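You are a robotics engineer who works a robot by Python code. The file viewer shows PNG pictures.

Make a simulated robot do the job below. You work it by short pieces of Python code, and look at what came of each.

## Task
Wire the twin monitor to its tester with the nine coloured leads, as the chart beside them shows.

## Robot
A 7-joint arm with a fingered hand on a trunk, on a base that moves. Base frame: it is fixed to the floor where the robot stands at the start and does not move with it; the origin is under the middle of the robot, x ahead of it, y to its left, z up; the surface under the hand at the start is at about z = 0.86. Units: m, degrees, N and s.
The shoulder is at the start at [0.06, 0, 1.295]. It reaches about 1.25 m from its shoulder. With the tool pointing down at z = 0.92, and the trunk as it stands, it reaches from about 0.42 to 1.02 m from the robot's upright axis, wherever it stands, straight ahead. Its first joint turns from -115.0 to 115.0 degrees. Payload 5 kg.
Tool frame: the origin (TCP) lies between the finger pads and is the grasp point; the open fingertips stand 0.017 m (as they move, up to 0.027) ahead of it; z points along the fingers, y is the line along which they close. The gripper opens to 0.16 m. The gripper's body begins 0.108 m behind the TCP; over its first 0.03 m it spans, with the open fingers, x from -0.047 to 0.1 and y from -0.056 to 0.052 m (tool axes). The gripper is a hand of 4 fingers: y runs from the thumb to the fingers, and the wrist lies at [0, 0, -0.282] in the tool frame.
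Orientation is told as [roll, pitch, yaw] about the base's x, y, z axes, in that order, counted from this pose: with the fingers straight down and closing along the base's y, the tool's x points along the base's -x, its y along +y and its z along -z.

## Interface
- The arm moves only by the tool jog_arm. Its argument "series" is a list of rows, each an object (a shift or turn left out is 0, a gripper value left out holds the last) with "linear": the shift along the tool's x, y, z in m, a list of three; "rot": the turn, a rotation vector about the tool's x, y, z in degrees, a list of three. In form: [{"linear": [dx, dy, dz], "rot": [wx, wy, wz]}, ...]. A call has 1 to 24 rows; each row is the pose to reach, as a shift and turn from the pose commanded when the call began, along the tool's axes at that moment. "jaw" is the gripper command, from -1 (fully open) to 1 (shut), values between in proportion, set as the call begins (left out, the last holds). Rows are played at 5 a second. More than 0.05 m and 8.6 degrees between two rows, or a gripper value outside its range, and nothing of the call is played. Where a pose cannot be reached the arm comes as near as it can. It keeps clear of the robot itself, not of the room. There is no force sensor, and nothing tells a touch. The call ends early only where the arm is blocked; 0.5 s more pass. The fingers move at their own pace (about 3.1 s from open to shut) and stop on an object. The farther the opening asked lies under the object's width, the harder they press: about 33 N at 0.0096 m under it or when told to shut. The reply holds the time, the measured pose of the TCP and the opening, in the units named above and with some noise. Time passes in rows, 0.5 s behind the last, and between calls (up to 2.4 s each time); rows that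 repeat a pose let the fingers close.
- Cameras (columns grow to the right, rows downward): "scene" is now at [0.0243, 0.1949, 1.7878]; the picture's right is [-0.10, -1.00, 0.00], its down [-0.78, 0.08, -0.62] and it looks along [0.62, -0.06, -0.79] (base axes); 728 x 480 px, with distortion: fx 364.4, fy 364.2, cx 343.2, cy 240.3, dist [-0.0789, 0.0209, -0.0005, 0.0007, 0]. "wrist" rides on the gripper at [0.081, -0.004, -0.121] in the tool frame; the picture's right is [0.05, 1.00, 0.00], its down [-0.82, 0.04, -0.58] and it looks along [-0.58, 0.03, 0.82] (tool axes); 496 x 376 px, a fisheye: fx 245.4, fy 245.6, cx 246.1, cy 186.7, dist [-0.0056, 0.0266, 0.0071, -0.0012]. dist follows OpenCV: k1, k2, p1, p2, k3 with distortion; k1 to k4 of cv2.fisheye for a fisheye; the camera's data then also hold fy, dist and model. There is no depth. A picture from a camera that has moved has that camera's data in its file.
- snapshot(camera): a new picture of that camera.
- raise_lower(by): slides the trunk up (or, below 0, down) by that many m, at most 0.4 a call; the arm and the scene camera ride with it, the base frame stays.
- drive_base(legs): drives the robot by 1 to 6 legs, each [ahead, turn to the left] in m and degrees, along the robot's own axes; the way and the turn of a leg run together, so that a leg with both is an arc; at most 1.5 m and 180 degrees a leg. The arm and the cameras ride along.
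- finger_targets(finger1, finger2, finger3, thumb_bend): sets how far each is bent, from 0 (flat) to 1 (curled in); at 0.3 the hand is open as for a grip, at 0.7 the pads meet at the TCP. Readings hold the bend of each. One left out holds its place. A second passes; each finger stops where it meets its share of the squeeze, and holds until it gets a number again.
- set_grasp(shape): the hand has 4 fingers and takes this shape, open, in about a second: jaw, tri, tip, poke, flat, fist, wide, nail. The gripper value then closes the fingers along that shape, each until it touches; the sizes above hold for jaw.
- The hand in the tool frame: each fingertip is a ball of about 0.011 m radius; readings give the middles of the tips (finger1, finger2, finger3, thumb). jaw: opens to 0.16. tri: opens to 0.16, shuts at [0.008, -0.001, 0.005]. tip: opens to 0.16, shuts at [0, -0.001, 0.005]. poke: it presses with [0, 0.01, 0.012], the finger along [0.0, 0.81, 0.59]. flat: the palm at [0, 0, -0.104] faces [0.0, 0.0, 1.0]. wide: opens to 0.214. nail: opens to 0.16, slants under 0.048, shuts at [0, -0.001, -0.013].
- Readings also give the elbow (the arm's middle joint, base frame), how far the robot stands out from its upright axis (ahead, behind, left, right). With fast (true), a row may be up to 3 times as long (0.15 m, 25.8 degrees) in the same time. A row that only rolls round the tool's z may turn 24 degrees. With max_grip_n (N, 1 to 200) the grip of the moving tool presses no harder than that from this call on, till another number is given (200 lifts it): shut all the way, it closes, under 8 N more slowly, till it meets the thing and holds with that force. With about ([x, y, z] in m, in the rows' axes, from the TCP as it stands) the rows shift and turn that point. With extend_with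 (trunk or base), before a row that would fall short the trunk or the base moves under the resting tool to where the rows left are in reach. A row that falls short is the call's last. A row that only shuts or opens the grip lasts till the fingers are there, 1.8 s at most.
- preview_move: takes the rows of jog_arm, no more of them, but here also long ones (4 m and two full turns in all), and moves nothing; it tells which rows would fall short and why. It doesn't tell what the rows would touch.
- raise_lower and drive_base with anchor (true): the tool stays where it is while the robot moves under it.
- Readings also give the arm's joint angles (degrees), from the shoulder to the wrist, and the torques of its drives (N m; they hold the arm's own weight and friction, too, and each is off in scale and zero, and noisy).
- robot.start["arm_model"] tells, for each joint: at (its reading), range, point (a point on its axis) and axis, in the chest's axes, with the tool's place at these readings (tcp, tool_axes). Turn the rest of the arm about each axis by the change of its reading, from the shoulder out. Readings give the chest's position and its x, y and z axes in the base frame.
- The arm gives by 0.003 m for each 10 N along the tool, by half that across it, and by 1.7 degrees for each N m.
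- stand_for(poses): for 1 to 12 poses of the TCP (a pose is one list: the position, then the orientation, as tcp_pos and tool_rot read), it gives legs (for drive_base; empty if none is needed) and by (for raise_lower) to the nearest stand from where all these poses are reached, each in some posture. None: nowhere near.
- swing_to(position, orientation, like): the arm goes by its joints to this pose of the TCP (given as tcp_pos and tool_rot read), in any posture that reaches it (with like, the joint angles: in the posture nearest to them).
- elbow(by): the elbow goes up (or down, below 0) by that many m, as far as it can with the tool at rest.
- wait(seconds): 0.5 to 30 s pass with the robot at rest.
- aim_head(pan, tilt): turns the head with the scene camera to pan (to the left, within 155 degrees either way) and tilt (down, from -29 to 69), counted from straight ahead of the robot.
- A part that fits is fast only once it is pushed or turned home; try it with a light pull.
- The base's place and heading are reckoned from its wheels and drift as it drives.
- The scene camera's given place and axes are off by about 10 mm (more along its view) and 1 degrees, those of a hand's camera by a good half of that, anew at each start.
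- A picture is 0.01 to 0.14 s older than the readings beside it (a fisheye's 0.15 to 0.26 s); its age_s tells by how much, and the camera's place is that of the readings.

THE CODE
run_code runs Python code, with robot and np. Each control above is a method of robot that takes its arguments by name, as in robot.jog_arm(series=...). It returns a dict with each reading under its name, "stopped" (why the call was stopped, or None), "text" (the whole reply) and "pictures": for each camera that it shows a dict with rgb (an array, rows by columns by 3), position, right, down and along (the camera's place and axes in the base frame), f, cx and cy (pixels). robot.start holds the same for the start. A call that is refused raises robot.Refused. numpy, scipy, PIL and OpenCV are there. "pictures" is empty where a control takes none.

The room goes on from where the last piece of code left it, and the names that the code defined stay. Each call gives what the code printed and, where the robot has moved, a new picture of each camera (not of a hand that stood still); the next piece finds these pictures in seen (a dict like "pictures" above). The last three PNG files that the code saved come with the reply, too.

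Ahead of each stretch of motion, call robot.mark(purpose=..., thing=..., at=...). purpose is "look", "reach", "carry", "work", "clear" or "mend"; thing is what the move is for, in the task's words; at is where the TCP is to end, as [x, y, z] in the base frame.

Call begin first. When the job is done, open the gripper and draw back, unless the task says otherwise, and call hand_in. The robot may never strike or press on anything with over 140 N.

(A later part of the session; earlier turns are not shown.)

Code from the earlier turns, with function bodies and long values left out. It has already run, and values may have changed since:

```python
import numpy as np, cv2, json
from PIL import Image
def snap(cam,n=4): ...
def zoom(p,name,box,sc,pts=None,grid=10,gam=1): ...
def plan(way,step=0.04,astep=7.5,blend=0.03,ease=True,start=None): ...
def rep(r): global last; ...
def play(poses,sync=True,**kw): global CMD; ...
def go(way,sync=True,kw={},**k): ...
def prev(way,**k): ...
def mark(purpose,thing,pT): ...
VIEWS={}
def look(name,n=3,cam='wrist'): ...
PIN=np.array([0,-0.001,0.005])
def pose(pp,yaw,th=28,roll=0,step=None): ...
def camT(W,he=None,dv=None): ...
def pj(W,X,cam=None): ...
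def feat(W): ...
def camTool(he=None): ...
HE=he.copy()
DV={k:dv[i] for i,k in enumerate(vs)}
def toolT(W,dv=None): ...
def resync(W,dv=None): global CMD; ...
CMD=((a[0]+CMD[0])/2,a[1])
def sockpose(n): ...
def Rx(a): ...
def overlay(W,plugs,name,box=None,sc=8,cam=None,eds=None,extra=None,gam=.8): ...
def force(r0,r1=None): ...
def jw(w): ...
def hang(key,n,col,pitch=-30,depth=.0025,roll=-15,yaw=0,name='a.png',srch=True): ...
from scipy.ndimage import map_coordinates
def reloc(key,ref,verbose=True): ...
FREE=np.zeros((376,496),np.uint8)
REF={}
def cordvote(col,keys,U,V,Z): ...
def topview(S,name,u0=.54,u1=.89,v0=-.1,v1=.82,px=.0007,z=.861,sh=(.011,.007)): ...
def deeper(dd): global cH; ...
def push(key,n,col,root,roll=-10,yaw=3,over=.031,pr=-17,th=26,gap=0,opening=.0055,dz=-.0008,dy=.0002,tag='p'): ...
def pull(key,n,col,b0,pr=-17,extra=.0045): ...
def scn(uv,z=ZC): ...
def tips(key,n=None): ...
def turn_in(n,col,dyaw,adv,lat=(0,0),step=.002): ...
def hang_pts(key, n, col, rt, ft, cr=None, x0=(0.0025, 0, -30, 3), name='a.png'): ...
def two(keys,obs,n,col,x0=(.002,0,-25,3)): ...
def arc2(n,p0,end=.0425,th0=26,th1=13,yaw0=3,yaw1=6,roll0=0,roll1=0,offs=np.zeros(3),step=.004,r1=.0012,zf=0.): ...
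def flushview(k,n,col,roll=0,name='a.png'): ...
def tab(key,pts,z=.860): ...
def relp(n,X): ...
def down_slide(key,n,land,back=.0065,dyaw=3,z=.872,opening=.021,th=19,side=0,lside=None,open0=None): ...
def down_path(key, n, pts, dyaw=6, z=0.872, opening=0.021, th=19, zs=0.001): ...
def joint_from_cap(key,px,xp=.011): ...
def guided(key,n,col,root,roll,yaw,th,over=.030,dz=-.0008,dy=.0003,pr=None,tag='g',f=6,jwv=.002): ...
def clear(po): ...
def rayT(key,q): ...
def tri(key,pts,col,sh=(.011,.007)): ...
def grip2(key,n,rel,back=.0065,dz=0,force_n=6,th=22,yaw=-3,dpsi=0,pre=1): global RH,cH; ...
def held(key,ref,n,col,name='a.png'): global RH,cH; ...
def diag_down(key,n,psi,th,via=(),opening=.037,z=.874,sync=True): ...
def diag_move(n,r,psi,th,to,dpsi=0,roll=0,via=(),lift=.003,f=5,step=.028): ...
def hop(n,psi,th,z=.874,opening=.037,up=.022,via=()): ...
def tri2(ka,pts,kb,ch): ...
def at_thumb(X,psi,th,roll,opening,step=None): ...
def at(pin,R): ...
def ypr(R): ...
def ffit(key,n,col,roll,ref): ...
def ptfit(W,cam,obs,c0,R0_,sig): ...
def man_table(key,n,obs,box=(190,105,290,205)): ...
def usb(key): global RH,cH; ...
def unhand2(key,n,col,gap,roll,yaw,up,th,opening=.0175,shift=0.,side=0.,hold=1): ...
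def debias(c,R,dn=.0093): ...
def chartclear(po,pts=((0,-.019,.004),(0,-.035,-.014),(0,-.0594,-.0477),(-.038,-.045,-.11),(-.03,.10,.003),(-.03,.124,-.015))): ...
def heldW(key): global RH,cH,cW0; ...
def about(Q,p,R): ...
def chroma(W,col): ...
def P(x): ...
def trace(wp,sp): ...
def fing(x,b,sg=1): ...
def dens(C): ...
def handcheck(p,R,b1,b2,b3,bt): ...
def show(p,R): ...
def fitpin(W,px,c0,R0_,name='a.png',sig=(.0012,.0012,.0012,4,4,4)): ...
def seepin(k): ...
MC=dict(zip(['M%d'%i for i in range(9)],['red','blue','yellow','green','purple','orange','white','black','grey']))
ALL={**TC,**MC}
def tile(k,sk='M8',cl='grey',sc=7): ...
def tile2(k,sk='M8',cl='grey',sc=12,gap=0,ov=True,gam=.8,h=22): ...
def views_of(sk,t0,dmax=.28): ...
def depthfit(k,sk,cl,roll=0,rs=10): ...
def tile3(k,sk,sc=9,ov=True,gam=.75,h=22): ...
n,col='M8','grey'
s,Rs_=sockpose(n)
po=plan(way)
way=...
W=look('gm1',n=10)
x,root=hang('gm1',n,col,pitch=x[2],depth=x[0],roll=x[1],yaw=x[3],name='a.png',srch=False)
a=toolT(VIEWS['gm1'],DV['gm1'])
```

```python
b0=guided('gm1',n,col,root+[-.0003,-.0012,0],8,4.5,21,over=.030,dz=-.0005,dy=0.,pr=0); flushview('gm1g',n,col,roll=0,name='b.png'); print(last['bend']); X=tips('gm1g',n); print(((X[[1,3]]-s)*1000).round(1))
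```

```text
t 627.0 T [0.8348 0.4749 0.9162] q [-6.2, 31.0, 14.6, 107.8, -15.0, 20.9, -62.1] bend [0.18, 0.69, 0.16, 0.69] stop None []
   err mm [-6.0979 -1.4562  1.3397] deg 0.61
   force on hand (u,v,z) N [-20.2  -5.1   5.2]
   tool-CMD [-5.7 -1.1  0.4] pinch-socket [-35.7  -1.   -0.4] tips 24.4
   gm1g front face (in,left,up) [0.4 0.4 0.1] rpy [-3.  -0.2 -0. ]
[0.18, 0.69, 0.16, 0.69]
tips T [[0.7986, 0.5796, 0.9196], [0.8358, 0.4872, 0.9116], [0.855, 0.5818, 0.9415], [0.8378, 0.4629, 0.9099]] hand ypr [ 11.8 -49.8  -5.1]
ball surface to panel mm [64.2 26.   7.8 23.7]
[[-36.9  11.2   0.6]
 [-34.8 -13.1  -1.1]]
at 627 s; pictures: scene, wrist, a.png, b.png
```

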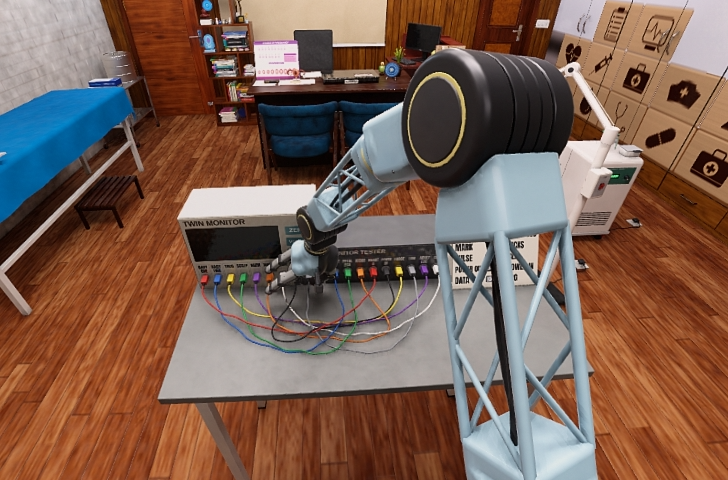

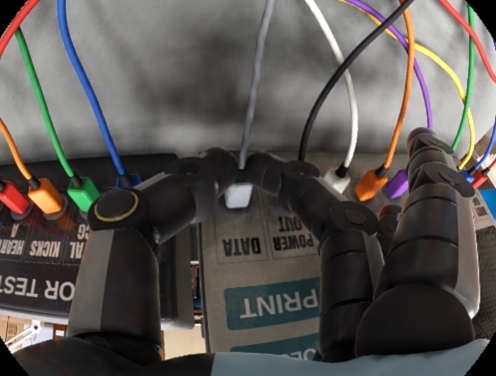

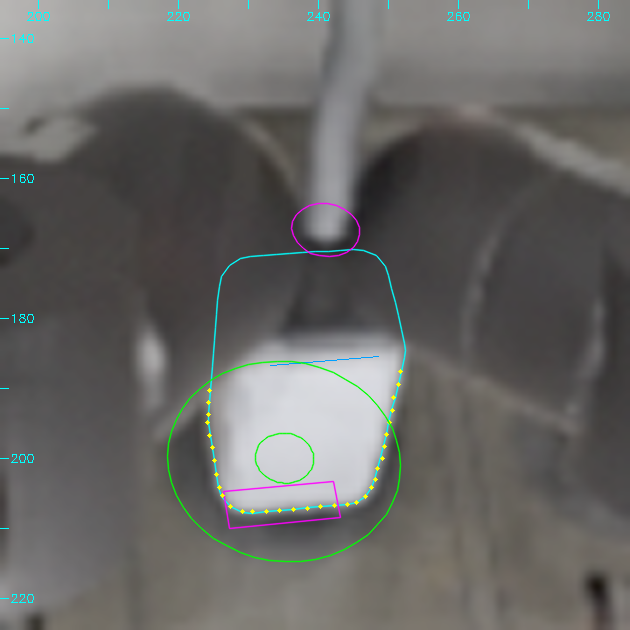

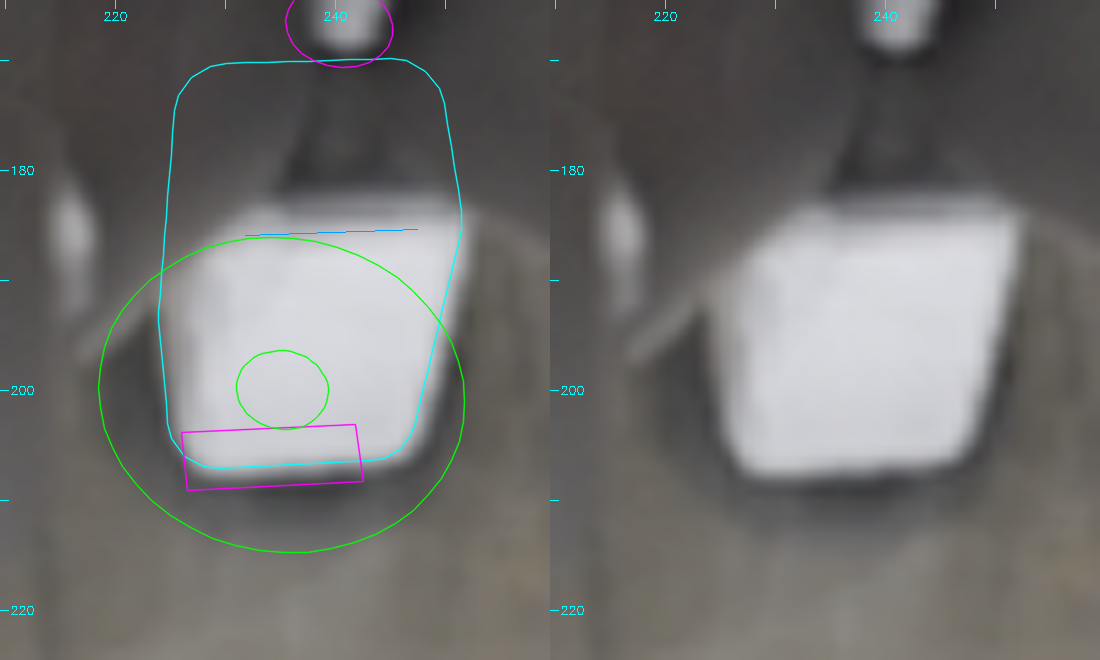

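```python
F=pull('gm1g',n,col,b0,pr=-2,extra=.0042); flushview('gm1gq',n,col,roll=-2,name='b.png')
```

```text
t 628.3 T [0.8326 0.4762 0.9166] q [-6.5, 30.6, 14.4, 108.6, -15.2, 19.9, -61.7] bend [0.27, 0.7, 0.26, 0.69] stop None []
   err mm [ 1.6229 -0.1635  1.7397] deg 0.43
   force on hand (u,v,z) N [ 4.8  1.4 -1.4]
   tool-CMD [ 2.5 -0.6  0.6] pinch-socket [-37.4  -0.5  -0.3] tips 24.4
   gm1gq front face (in,left,up) [0.5 0.6 0. ] rpy [-0.6 -0.1  0.3]
at 628 s; pictures: scene, wrist, a.png, b.png
```

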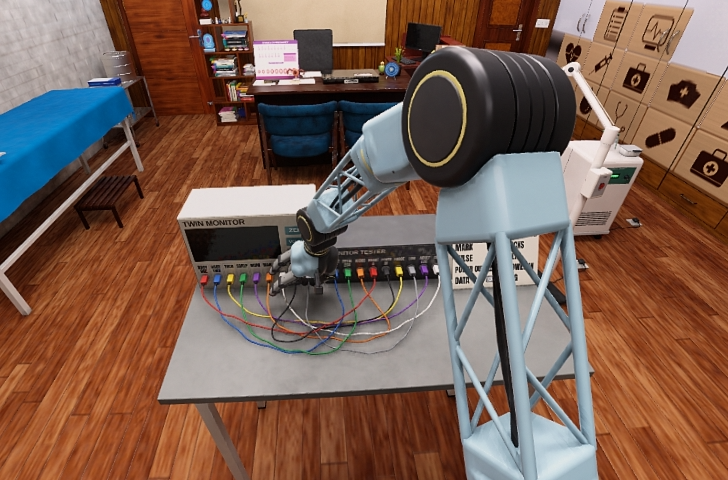

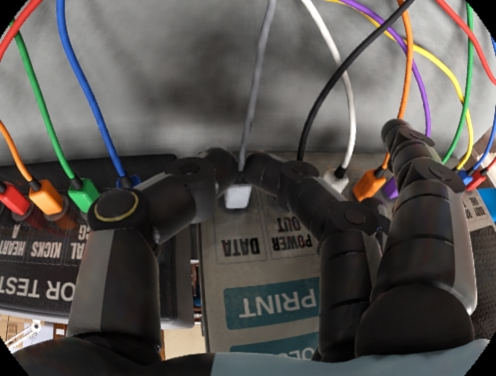

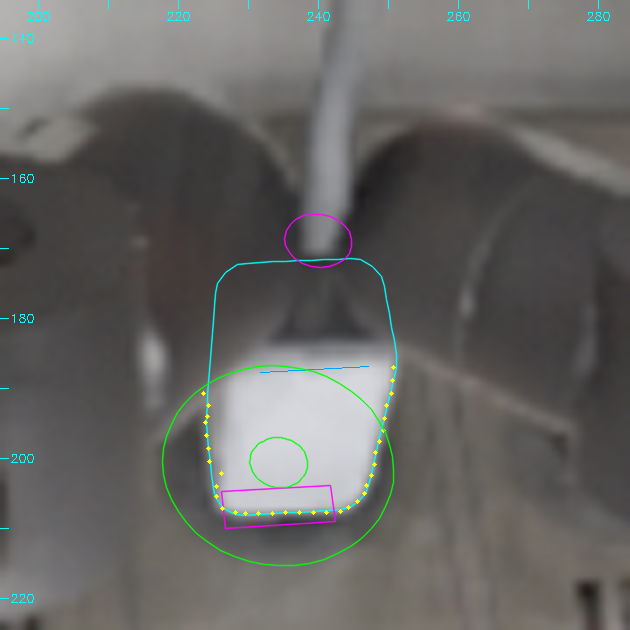

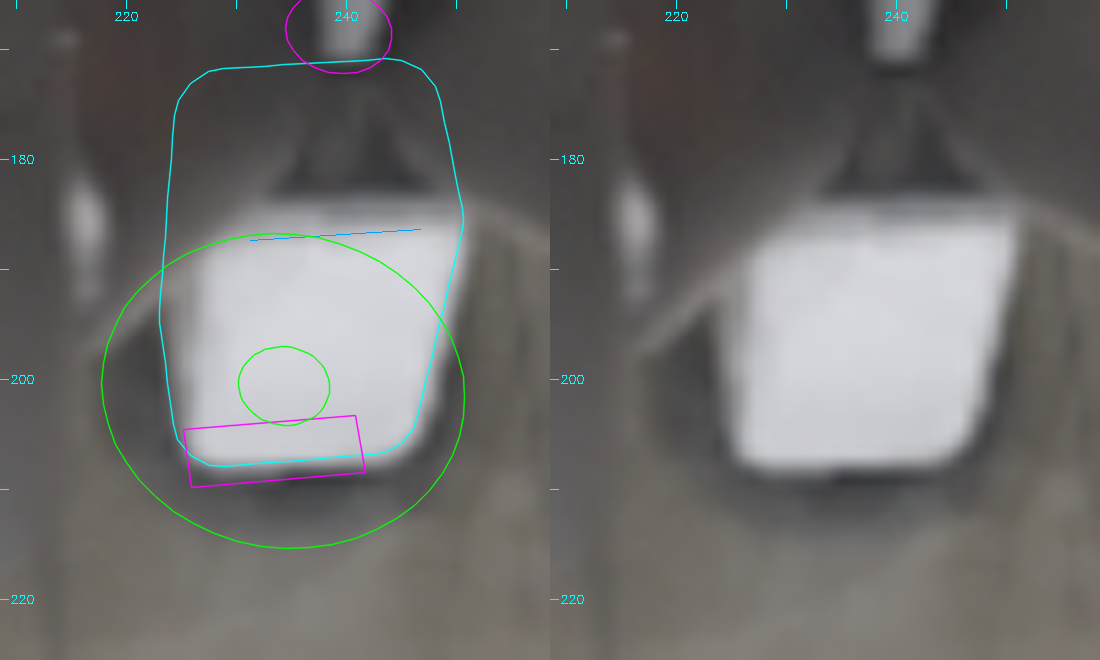

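```python
def report(k,sk,base,roll):
    rd=VIEWS[k]['rd']; a=toolT(VIEWS[k],DV[k]); T=np.array(rd['fingertips']); s_,R_=sockpose(sk)
    print(k,rd['time_s'],'tipmid',((a[0]+a[1]@((T[1]+T[3])/2)-s_)*1000).round(1),'tips',round((T[1,1]-T[3,1])*1000,1),ypr(a[1]),end=' '); force(VIEWS[base]['rd'],rd)
for k in['k20','k21','k22','k23']: report(k,'M7','k17',0)
for k in['w14','w15','w16','w17']: report(k,'M6','w12',0)
for k in['o11u','o11up','o11upq']: report(k,'M5','o11u',0)
prs=[('k22','M7'),('k23','M7'),('w16','M6'),('w17','M6'),('o11u','M6'),('o11upq','M5')]
ims=[]
for k,sk in prs: ims+=[tile3(k,sk,h=25,sc=8),tile3(k,sk,ov=False,h=25,sc=8)]
Image.fromarray(np.vstack([np.hstack(ims[i:i+4]) for i in range(0,12,4)])).save('a.png')
```

```text
k20 122.0 tipmid [-37.4   1.9 -27.4] tips 25.7 [ 0.9 25.1 -4.9]    force on hand (u,v,z) N [-3.1 -1.2  1. ]
k21 124.4 tipmid [-43.7  -1.   -0.3] tips 25.6 [  1.1  24.7 -10. ]    force on hand (u,v,z) N [-3.2 -1.2 -0.7]
k22 126.0 tipmid [-36.3  -0.2   0.1] tips 22.6 [  1.1  24.5 -10. ]    force on hand (u,v,z) N [-13.9  -4.8   1.4]
k23 127.1 tipmid [-37.7  -0.3   0.5] tips 24.0 [  0.8  24.9 -10. ]    force on hand (u,v,z) N [ 4.9 -0.5 -2.6]
w14 150.3 tipmid [-41.7  -4.2 -24.7] tips 24.2 [-1.3 29.9 -2.2]    force on hand (u,v,z) N [-3.5 -1.9  1.8]
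w15 152.3 tipmid [-45.4   0.8  -0.8] tips 24.2 [ 3.  29.4 -9.6]    force on hand (u,v,z) N [-5.5 -0.8  1.3]
w16 154.1 tipmid [-38.8   0.1   1. ] tips 23.2 [ 2.9 29.5 -9.8]    force on hand (u,v,z) N [-17.2  -1.8   1.7]
w17 155.6 tipmid [-43.2  -0.1   1.4] tips 23.0 [ 2.9 30.1 -9.7]    force on hand (u,v,z) N [ 3.9  1.1 -0.4]
o11u 180.7 tipmid [-45.4   0.5   6.6] tips 42.9 [ 2.6 29.9 -9.9]    force on hand (u,v,z) N [0. 0. 0.]
o11up 183.8 tipmid [-36.8  -0.    0.9] tips 23.1 [ 2.7 29.5 -9.9]    force on hand (u,v,z) N [-15.9  -3.    3.3]
o11upq 184.5 tipmid [-37.8  -0.2  -0.3] tips 23.2 [  2.6  30.2 -10. ]    force on hand (u,v,z) N [ 5.9 -1.6  1.7]
at 628 s; pictures: a.png
```

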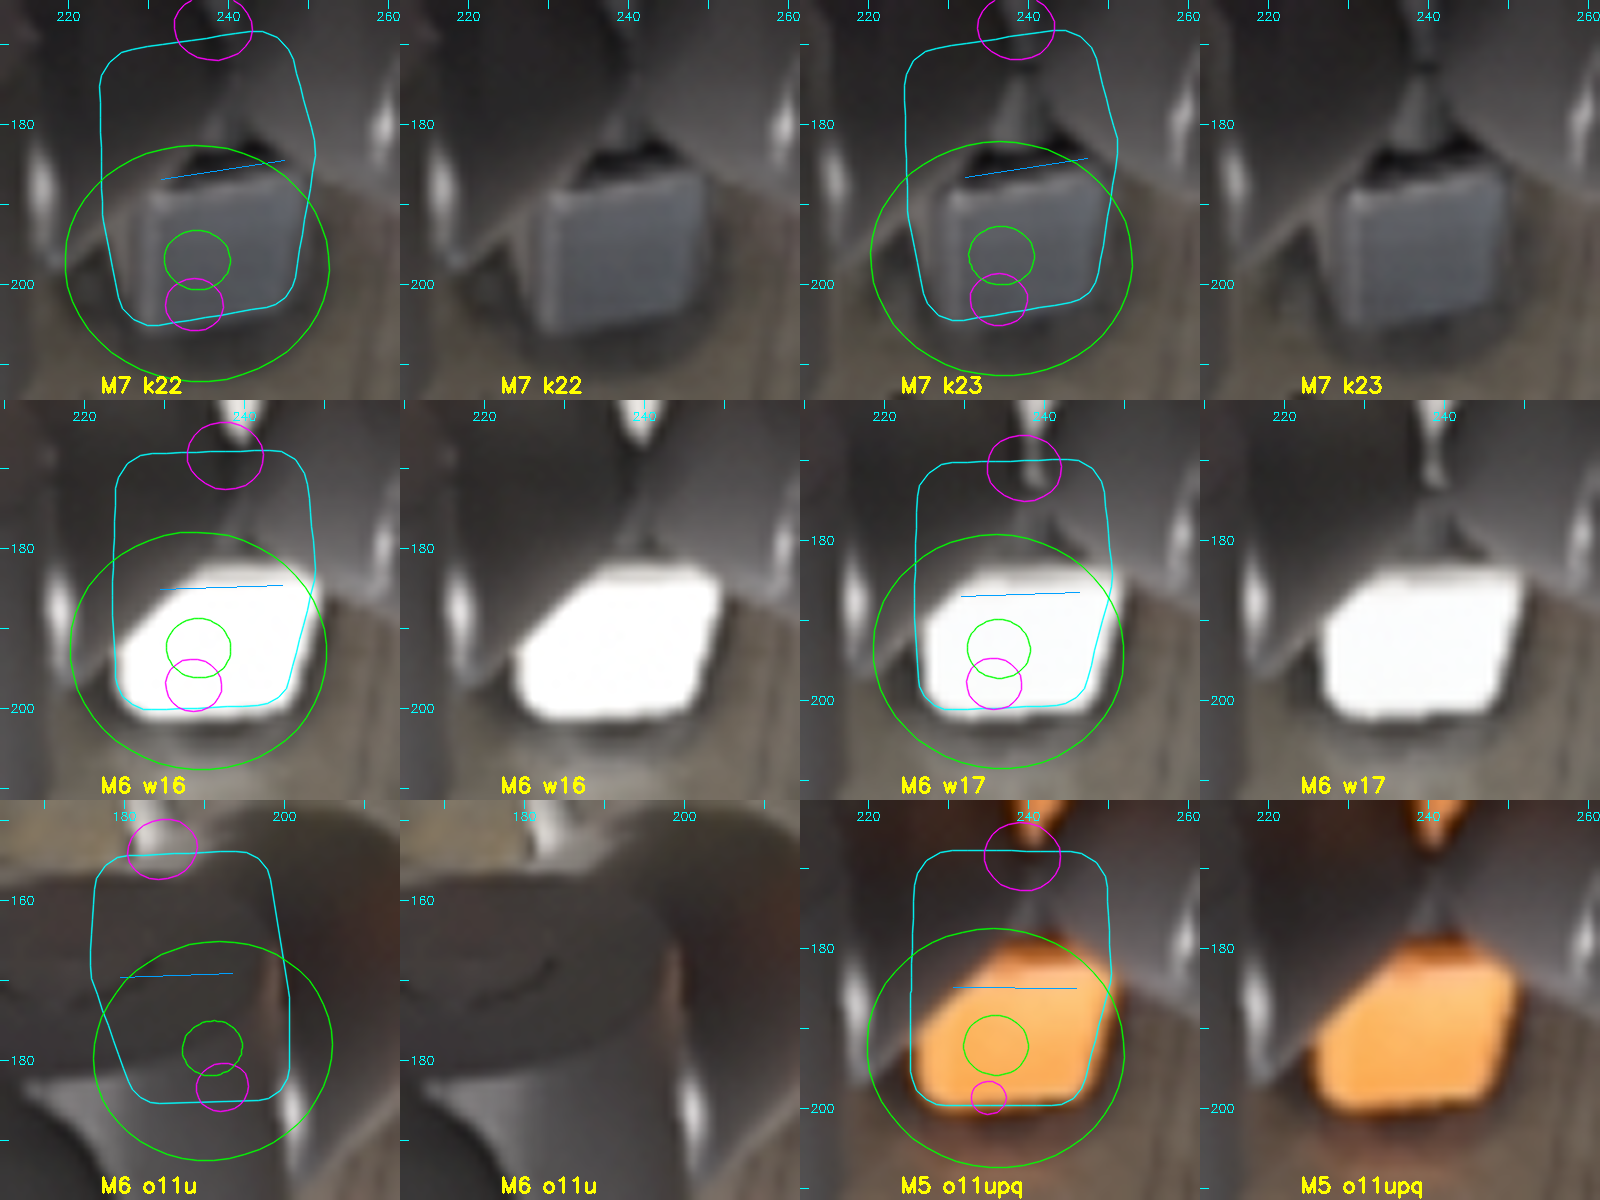

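```python
sv={k:DV[k].copy() for k in('w15','w16','w17','k22','k23','o11up','o11upq')}
for k,sk in(('w15','M6'),('w16','M6'),('w17','M6'),('k22','M7'),('o11up','M5')):
    print(k,'stored dv',(sv[k]*1000).round(1))
    for rf in('k17','gm1','p24u'):
        dv=reloc(k,rf); a=toolT(VIEWS[k],dv); T=np.array(VIEWS[k]['rd']['fingertips']); x=depthfit(k,sk,ALL[sk],roll=-14,rs=10)[0]
        print('      tipmid',((a[0]+a[1]@((T[1]+T[3])/2)-sockpose(sk)[0])*1000).round(1),'face %.1f'%(x[0]*1000),x[1:4].round(1))
    DV[k]=sv[k]
```

```text
w15 stored dv [ 0.   0.1 -0.6  1.3  1.8  1.4]
reloc w15 on k17 n 2500 corr 0.97 dv [ 0.3 -0.4 -0.8  0.5  1.7  1.6]
      tipmid [-45.1   0.4  -1.1] face -1.0 [-14.   0.   0.]
reloc w15 on gm1 n 2460 corr 0.89 dv [ 0.3 -0.4 -0.7  0.3  2.4  1.7]
      tipmid [-45.1   0.3  -1. ] face -1.0 [-14.   0.   0.]
reloc w15 on p24u n 2201 corr 0.95 dv [ 0.2 -0.2 -0.8  0.9  1.3  2.3]
      tipmid [-45.2   0.6  -1. ] face -1.0 [-14.   0.   0.]
w16 stored dv [ 0.2 -0.2 -0.1  1.  -0.1  1.6]
reloc w16 on k17 n 2500 corr 0.97 dv [ 0.6 -0.8 -0.2  0.4  0.2  1.6]
      tipmid [-38.4  -0.5   0.8] face -1.0 [-14.   0.   0.]
reloc w16 on gm1 n 1908 corr 0.87 dv [ 0.7 -0.7 -0.1  0.2  0.9  0.9]
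      tipmid [-38.4  -0.5   0.9] face -1.0 [-14.   0.   0.]
reloc w16 on p24u n 2137 corr 0.95 dv [ 0.5 -0.3 -0.3  0.3 -0.4  1. ]
      tipmid [-38.4  -0.2   0.8] face -1.0 [-14.   0.   0.]
w17 stored dv [ 0.  -0.1 -0.2  0.7  0.6  0.7]
reloc w17 on k17 n 2500 corr 0.98 dv [ 1.3 -0.8 -0.5  0.2  1.2 -1. ]
      tipmid [-42.1  -1.    1.1] face -1.0 [-14.   0.   0.]
reloc w17 on gm1 n 2362 corr 0.89 dv [ 1.  -1.  -0.3  0.1  2.2  0.3]
      tipmid [-42.4  -1.    1.2] face -1.0 [-14.   0.   0.]
reloc w17 on p24u n 2171 corr 0.95 dv [ 0.9 -0.9 -0.5  0.5  0.5  0.8]
      tipmid [-42.3  -0.9   1.1] face -1.0 [-14.   0.   0.]
k22 stored dv [ 0.4  0.2 -0.1  1.3 -0.3  2.3]
reloc k22 on k17 n 2500 corr 0.98 dv [ 1.1  0.1 -0.2  1.4 -0.1 -0. ]
      tipmid [-35.6  -0.6   0.1] face -1.0 [-14.   0.   0.]
reloc k22 on gm1 n 2500 corr 0.95 dv [1.  0.  0.  1.6 1.1 1. ]
      tipmid [-35.8  -0.6   0.1] face -1.0 [-14.   0.   0.]
reloc k22 on p24u n 2500 corr 0.86 dv [ 0.7 -0.2  0.1  1.5  0.9  3.1]
      tipmid [-36.   -0.5   0.2] face -1.0 [-14.   0.   0.]
o11up stored dv [ 0.4  0.4 -0.3  2.   0.5  2.6]
reloc o11up on k17 n 1832 corr 0.95 dv [ 0.3  0.2 -0.4  1.6  0.8  2.6]
      tipmid [-37.   -0.2   0.8] face -1.0 [-14.   0.   0.]
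reloc o11up on gm1 n 1481 corr 0.72 dv [ 0.3  0.5 -0.3  2.   1.1  0.4]
      tipmid [-36.9  -0.2   0.9] face -1.0 [-14.   0.   0.]
reloc o11up on p24u n 2500 corr 0.97 dv [ 0.2  0.4 -0.8  1.7 -1.6  2.6]
      tipmid [-36.8  -0.    0.7] face -1.0 [-14.   0.   0.]
at 628 s; pictures: none, as the robot has not moved
```

```python
W=VIEWS['gm1']; ct=camTool()
for pp_,th_ in(([.812,.545,.975],22),([.815,.545,.985],20),([.815,.548,.97],25)):
    p,R=pose(pp_,4,th_,5); cam=(p+R@ct[0],R@ct[1])+tuple(ct[2:])
    print(pp_,th_,'dist',round(np.linalg.norm(cam[0]-sockpose('M6')[0]),3),{k:pj(W,np.array([sockpose(k)[0]+[0,0,.007],sockpose(k)[0]+[-.028,0,.007]]),cam).round().astype(int).tolist() for k in('M8','M7','M6','M5','M4','M3')}); clear([(p,R)])
```

```text
[0.812, 0.545, 0.975] 22 dist 0.235 {'M8': [[156, 159], [150, 138]], 'M7': [[194, 159], [192, 138]], 'M6': [[232, 159], [234, 138]], 'M5': [[270, 159], [276, 139]], 'M4': [[305, 160], [313, 141]], 'M3': [[336, 161], [347, 144]]}
panel clearance mm [38] 
lowest [0.962]
[0.815, 0.545, 0.985] 20 dist 0.24 {'M8': [[157, 152], [152, 130]], 'M7': [[194, 151], [193, 130]], 'M6': [[232, 152], [234, 130]], 'M5': [[269, 153], [274, 132]], 'M4': [[303, 154], [311, 134]], 'M3': [[334, 155], [344, 137]]}
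panel clearance mm [34] 
lowest [0.972]
[0.815, 0.548, 0.97] 25 dist 0.229 {'M8': [[152, 157], [145, 137]], 'M7': [[190, 157], [187, 136]], 'M6': [[230, 156], [231, 136]], 'M5': [[268, 157], [274, 137]], 'M4': [[304, 158], [313, 139]], 'M3': [[336, 159], [348, 141]]}
panel clearance mm [37] 
lowest [0.957]
at 628 s; pictures: none, as the robot has not moved
```

```python
a=toolT(VIEWS['gm1gq'],DV['gm1gq']); rel=(CMD[0]+[(a[0][0]-CMD[0][0])*.8,0,.0003],CMD[1])
way=[(rel[0]+[-.004,0,.024],rel[1],.010),pose([.820,.53,.987],4,22,5,step=.016)]
po=[rel,rel]+plan(way,start=rel); clear(po); mark('clear','grey lead, monitor plug',way[-1][0])
play(po,sync=False,jaw=jw(.018),max_grip_n=30)
W=look('end3',n=14)
for rf in('gm1','p24u','k17'): dv=reloc('end3',rf)
cam=camT(W,HE,dv)
RL={'M8':0,'M7':-23,'M6':-15,'M5':-13,'M4':-13,'M3':0,'M2':0,'M1':0,'M0':0}
pl=[(c_,sockpose(k)[0]-sockpose(k)[1][:,0]*.014,sockpose(k)[1]@Rx(RL[k])) for k,c_ in MC.items()]
box=(150,105,350,165)
A=overlay(W,pl,None,box,8,cam,[],gam=.75); B=zoom(W,None,box,8,gam=.75)
Image.fromarray(np.vstack([A,B])).save('a.png')
for k in ['M8','M7','M6','M5','M4','M3','M2']:
    x,ne,_,_=depthfit('end3',k,MC[k],roll=RL[k],rs=12); print(k,MC[k],'face %.1f'%(x[0]*1000),x[1:4].round(1),(x[4:]*1000).round(1),ne)
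```

```text
panel clearance mm [16 16 16 18 19 21 23 26 28 30 30] 
lowest [0.896 0.896 0.9   0.908 0.918 0.928 0.939 0.95  0.961 0.971 0.974]
t 631.0 T [0.8172 0.5295 0.9929] q [-15.8, 25.1, 10.7, 105.4, -16.7, 28.5, -55.0] bend [0.06, 0.65, 0.02, 0.66] stop None []
   err mm [-0.8413 -0.9425  1.1946] deg 0.18
reloc end3 on gm1 n 2500 corr 0.85 dv [ 0.3 -0.4  0.8  2.9 -2.3 -3.5]
reloc end3 on p24u n 2500 corr 0.89 dv [ 0.2 -0.2  1.3  4.3 -0.5 -3.5]
reloc end3 on k17 n 2500 corr 0.95 dv [-0.3 -0.8  1.   3.3 -2.1 -1.1]
M8 grey face -0.0 [ 2.8 -0.7  1. ] [ 0.5 -0.3] 41
M7 black face -1.7 [-32.2  -0.6  -2. ] [ 0.3 -0. ] 22
M6 white face -1.0 [-15.   0.   0.] [0. 0.] 0
M5 orange face -0.7 [-12.9   0.5  -0.6] [0.1 0.3] 41
M4 purple face -0.5 [-11.1   0.1   0.5] [0.3 0.2] 42
M3 green face -0.4 [-17.4   0.9   0.6] [0.4 0.3] 42
M2 yellow face -0.1 [ 4.9  0.5 -0.8] [0.1 0.2] 36
at 631 s; pictures: scene, wrist, a.png
```

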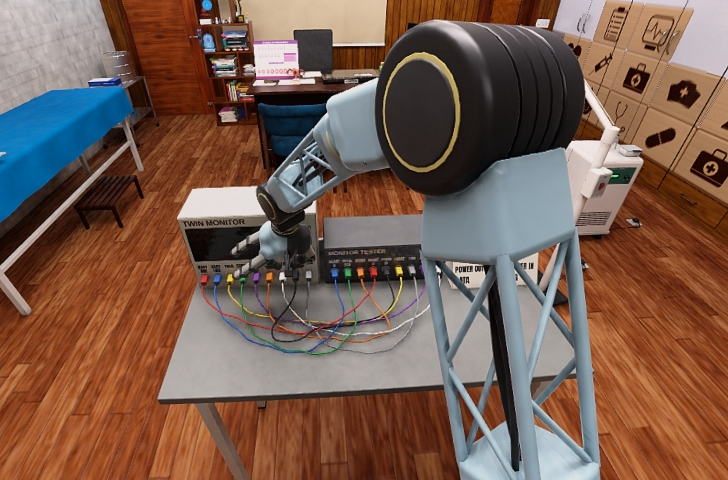

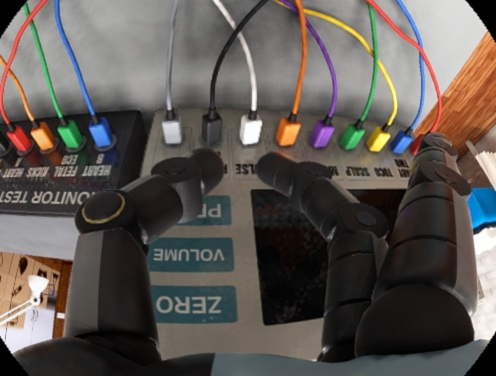

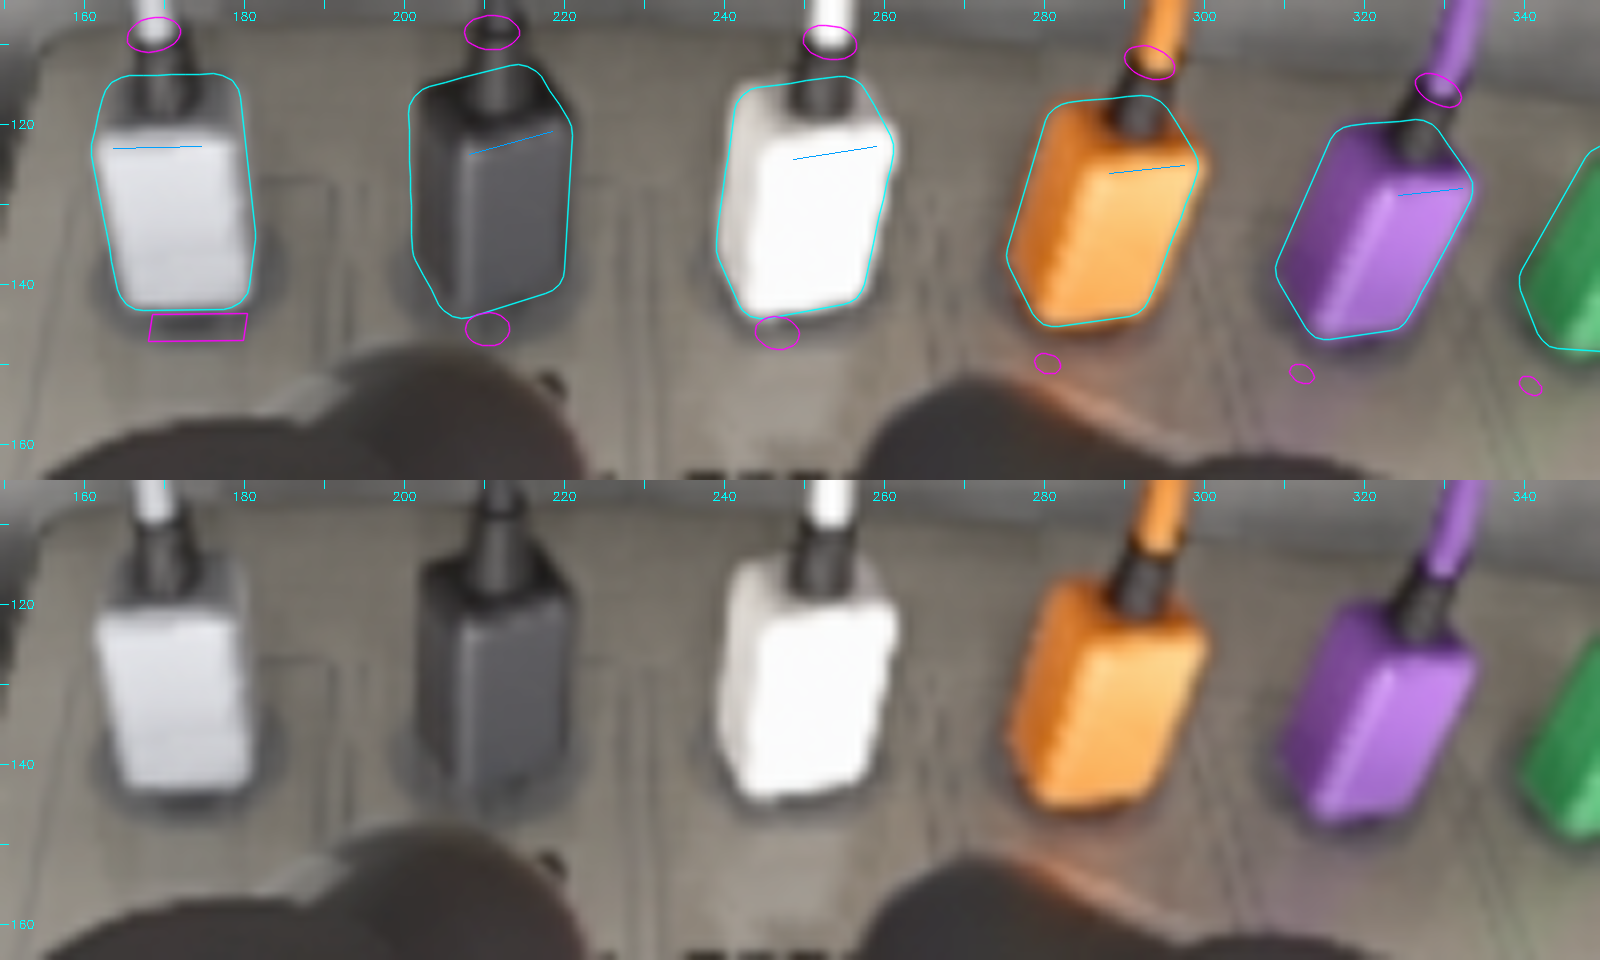

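```python
FREE0=FREE.copy(); FREE=FREE.copy(); FREE[90:147,150:400]=1
for k in ['M8','M7','M6','M5','M4','M3','M2','M1','T0','T1','T2','T3']:
    x,ne,_,_=depthfit('end3',k,ALL[k],roll=RL.get(k,8),rs=10); print(k,ALL[k],'face %.1f'%(x[0]*1000),x[1:4].round(1),(x[4:]*1000).round(1),ne)
FREE=FREE0
W=VIEWS['end3']; cam=camT(W,HE,DV['end3'])
# brightness along each plug's axis: where the cord meets the strain relief
for k in ['M8','M7','M6','M5','M4','M3']:
    s_,R_=sockpose(k); t=np.arange(-.046,-.030,.00025); uv=pj(W,s_+np.c_[t,0*t+.0003,0*t+.002]@R_.T,cam)
    L=np.mean([map_coordinates(feat(W)[...,0],[uv[:,1],uv[:,0]+dx],order=1) for dx in(-.7,0,.7)],0); g=np.convolve(np.gradient(L),np.ones(5)/5,'same'); i=np.argmin(g[4:-4])+4
    print(k,'cord starts at mm',round(t[i]*1000,1),'grad',round(g[i],1))
Image.fromarray(np.hstack([tile3('end3','M7',sc=16,gam=.55),tile3('end3','M7',sc=16,gam=.55,ov=False)])).save('a.png')
```

```text
M8 grey face -0.0 [ 2.8 -0.7  1. ] [ 0.5 -0.3] 41
M7 black face -0.3 [-23.4  -1.8  -1.4] [0.3 0. ] 44
M6 white face -0.3 [-16.6  -2.8   0.3] [0.2 0.4] 46
M5 orange face -0.7 [-13.2   0.3  -0.6] [0.2 0.3] 43
M4 purple face -0.5 [-11.2   0.1   0.5] [0.3 0.2] 42
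M3 green face -0.4 [-16.8   0.5   0.2] [0.4 0.3] 42
M2 yellow face -0.1 [ 4.7  0.4 -0.8] [0.1 0.2] 36
M1 blue face -0.7 [-3.9  0.3  0. ] [0.2 0.3] 14
T0 blue face -0.0 [-5.4 -1.3  0.2] [0.  0.3] 42
T1 green face -0.0 [ 6.4 -1.   0.6] [0.1 0.1] 40
T2 orange face -0.4 [-12.5  -1.6  -0.1] [0.1 0.2] 41
T3 red face -0.3 [18.  -0.7 -0.7] [-0.1  0. ] 35
M8 cord starts at mm -38.7 grad -6.1
M7 cord starts at mm -39.7 grad -1.4
M6 cord starts at mm -39.0 grad -7.3
M5 cord starts at mm -38.2 grad -5.6
M4 cord starts at mm -38.7 grad -3.2
M3 cord starts at mm -38.7 grad -2.6
at 631 s; pictures: a.png
```

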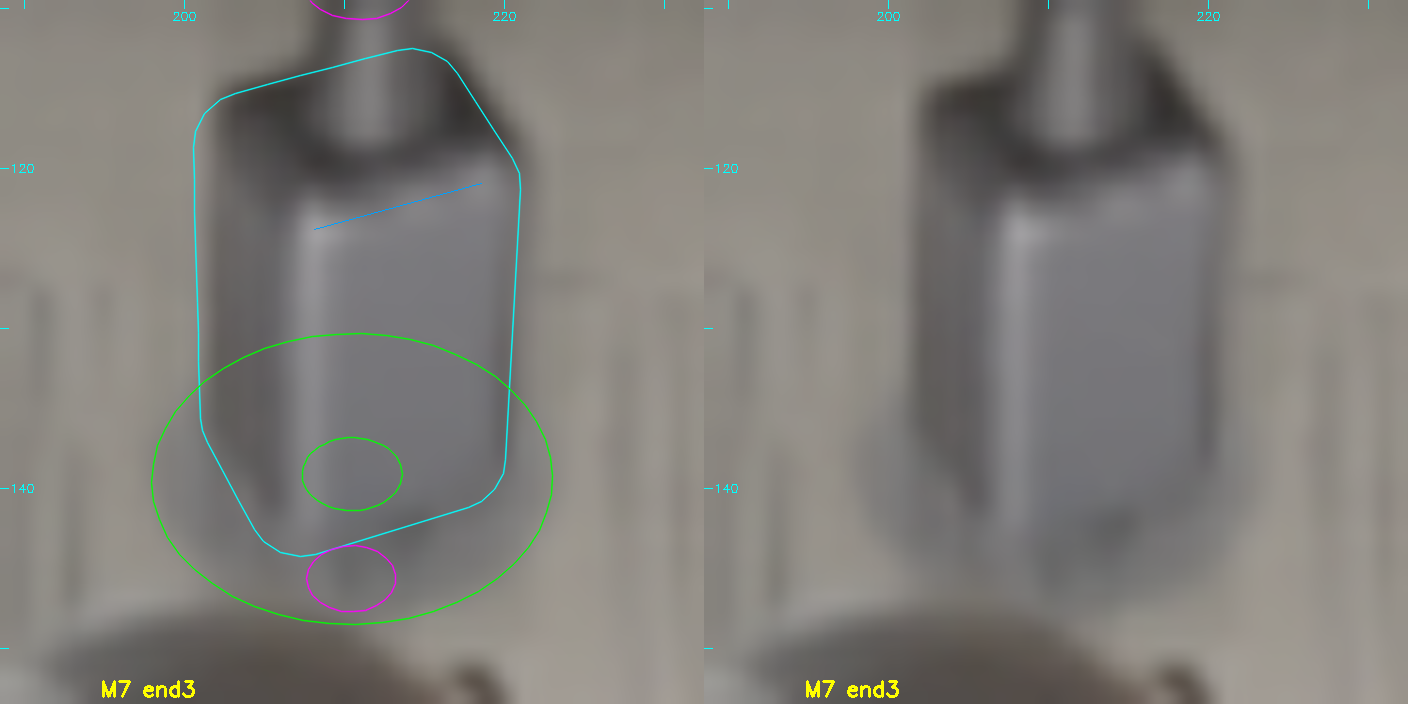

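```python
w=pose([.705,.53,1.065],8,16,0,step=.012)
prev([w]); mark('clear','twin monitor, tester and leads',w[0])
go([w],sync=False,kw=dict(jaw=-1,max_grip_n=30))
W=look('end4',n=12); Image.fromarray(cv2.resize(cv2.rotate(W['rgb'],cv2.ROTATE_180),None,fx=3,fy=3,interpolation=cv2.INTER_CUBIC)).save('a.png')
S=snap('scene',10); zoom(S,'b.png',(165,160,555,370),4,grid=0); print(last['grip_width'],last['bend'])
dv=reloc('end4','end3'); cam=camT(W,HE,dv)
pl=[(c_,sockpose(k)[0]-sockpose(k)[1][:,0]*.014,sockpose(k)[1]@Rx(RL.get(k,0))) for k,c_ in ALL.items()]
box=(110,115,410,190); Image.fromarray(np.vstack([overlay(W,pl,None,box,5,cam,[],gam=.75),zoom(W,None,box,5,gam=.75)])).save('c.png')
```

```text
14 rows
every row is in reach
fingertips at the last pose, as now bent (base frame): [[0.87, 0.298, 1.072], [0.872, 0.194, 1.065], [0.925, 0.287, 1.094], [0.858, 0.155, 1.068]]
t 634.2 T [0.7037 0.5315 1.071 ] q [-17.2, 13.1, 14.6, 110.7, -14.4, 42.8, -57.0] bend [0.01, 0.3, 0.02, 0.29] stop None []
   err mm [0.2233 0.7402 1.1937] deg 0.36
0.1599 [0.01, 0.3, 0.02, 0.29]
reloc end4 on end3 n 2500 corr 0.31 dv [ 0.9  0.3 -0.5  4.4  2.1  6.1]
at 634 s; pictures: scene, wrist, a.png, b.png, c.png
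```

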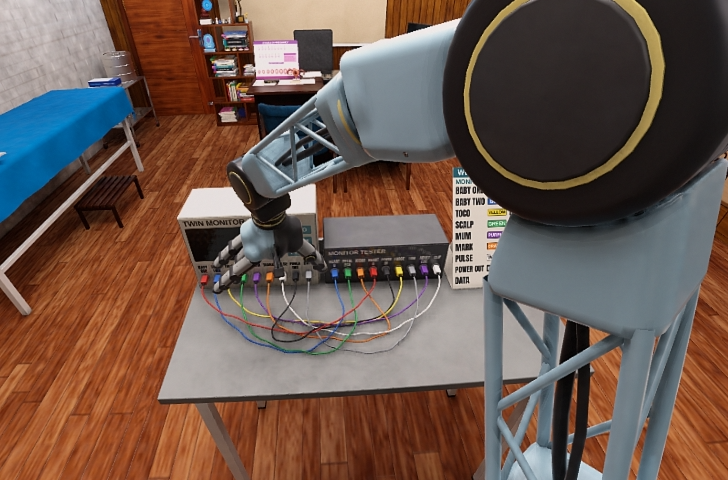

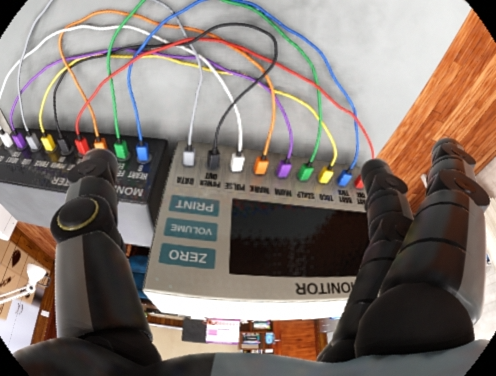

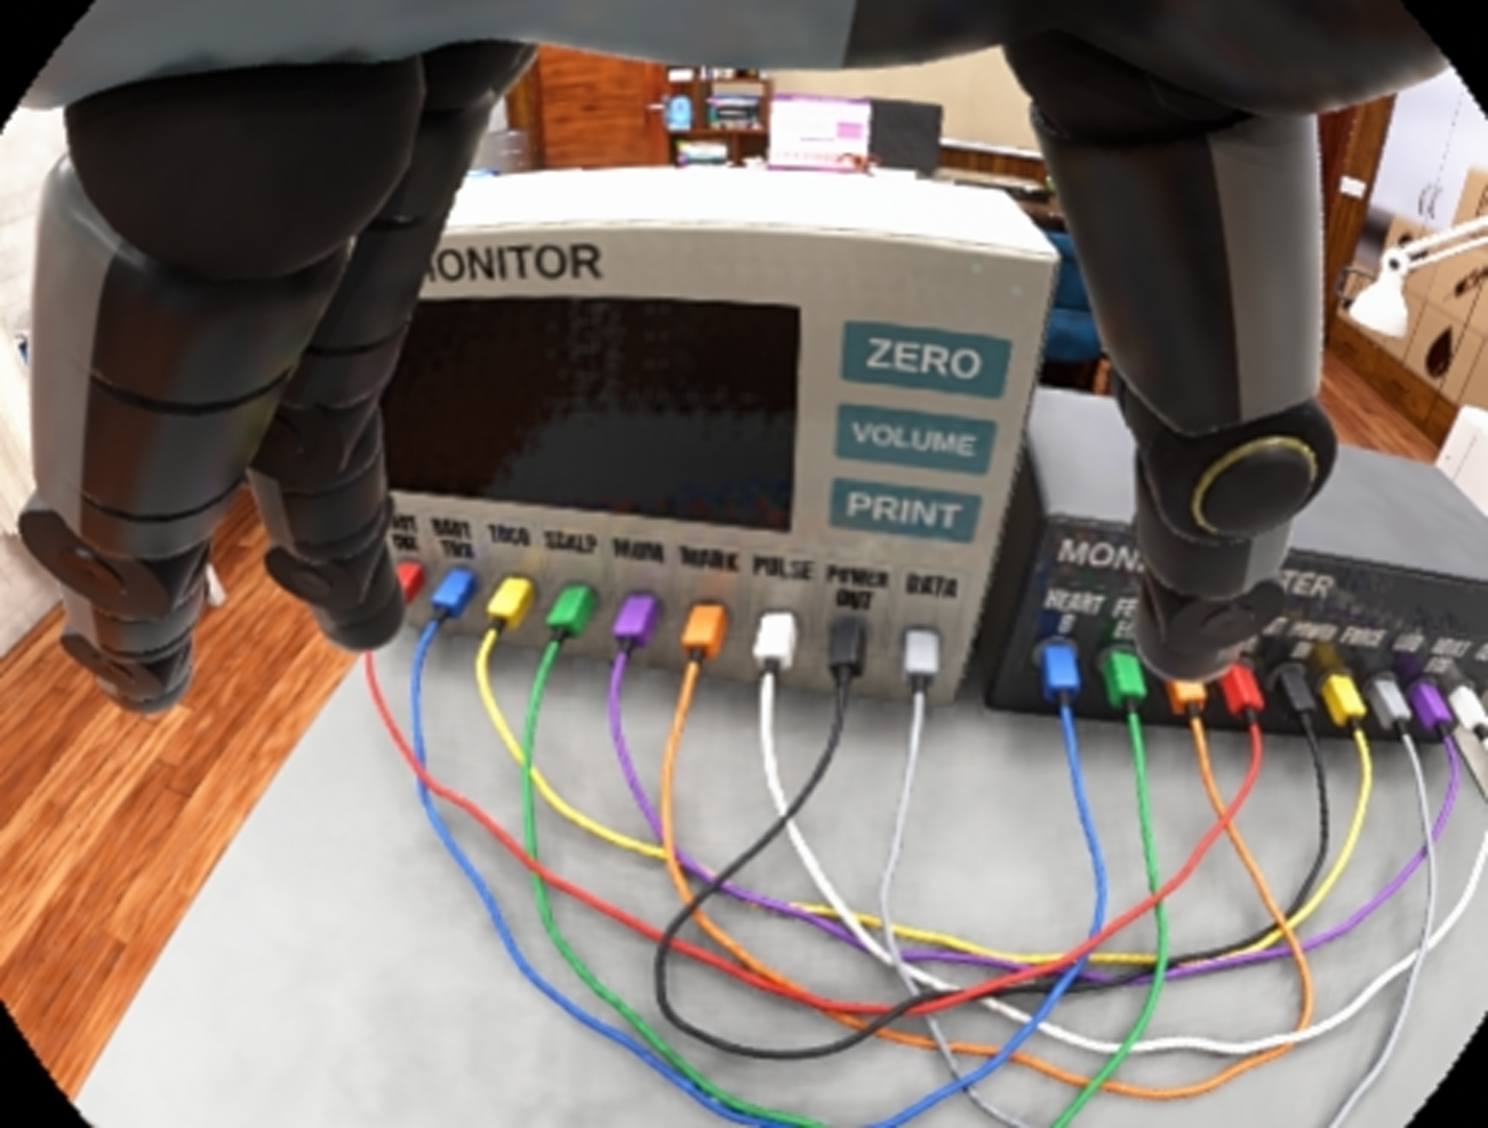

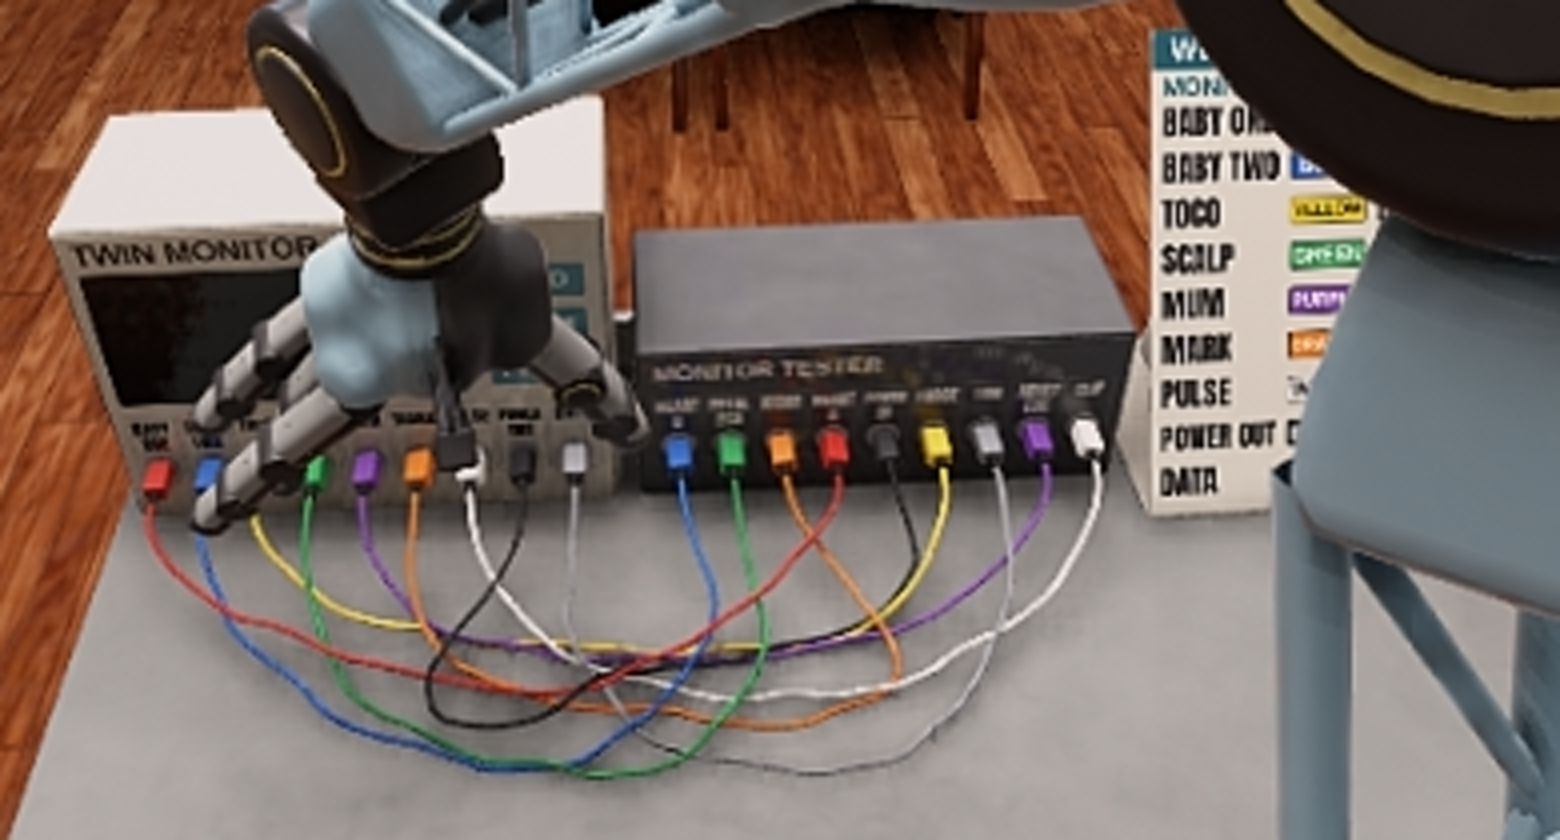

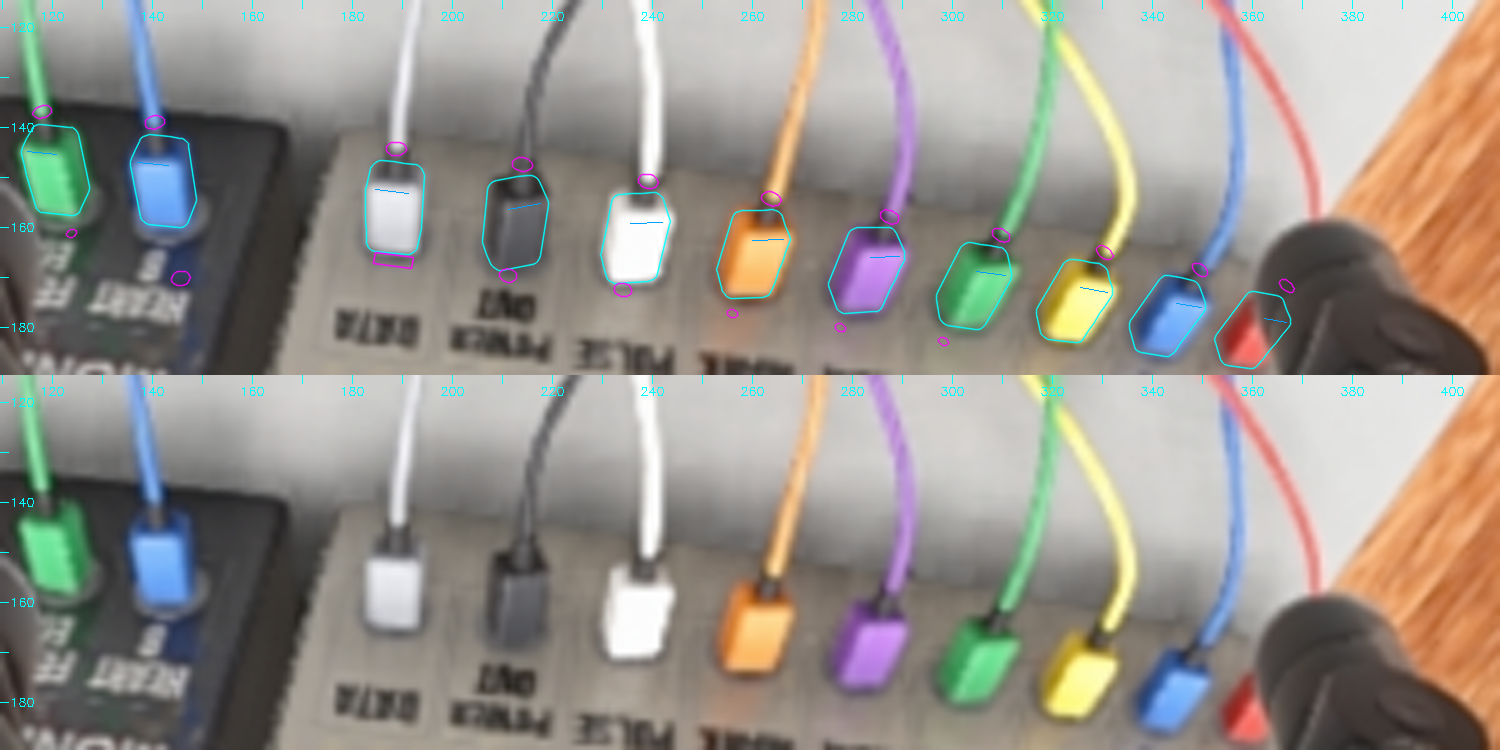

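Request:
hand_in()

```text
Handed in.
```

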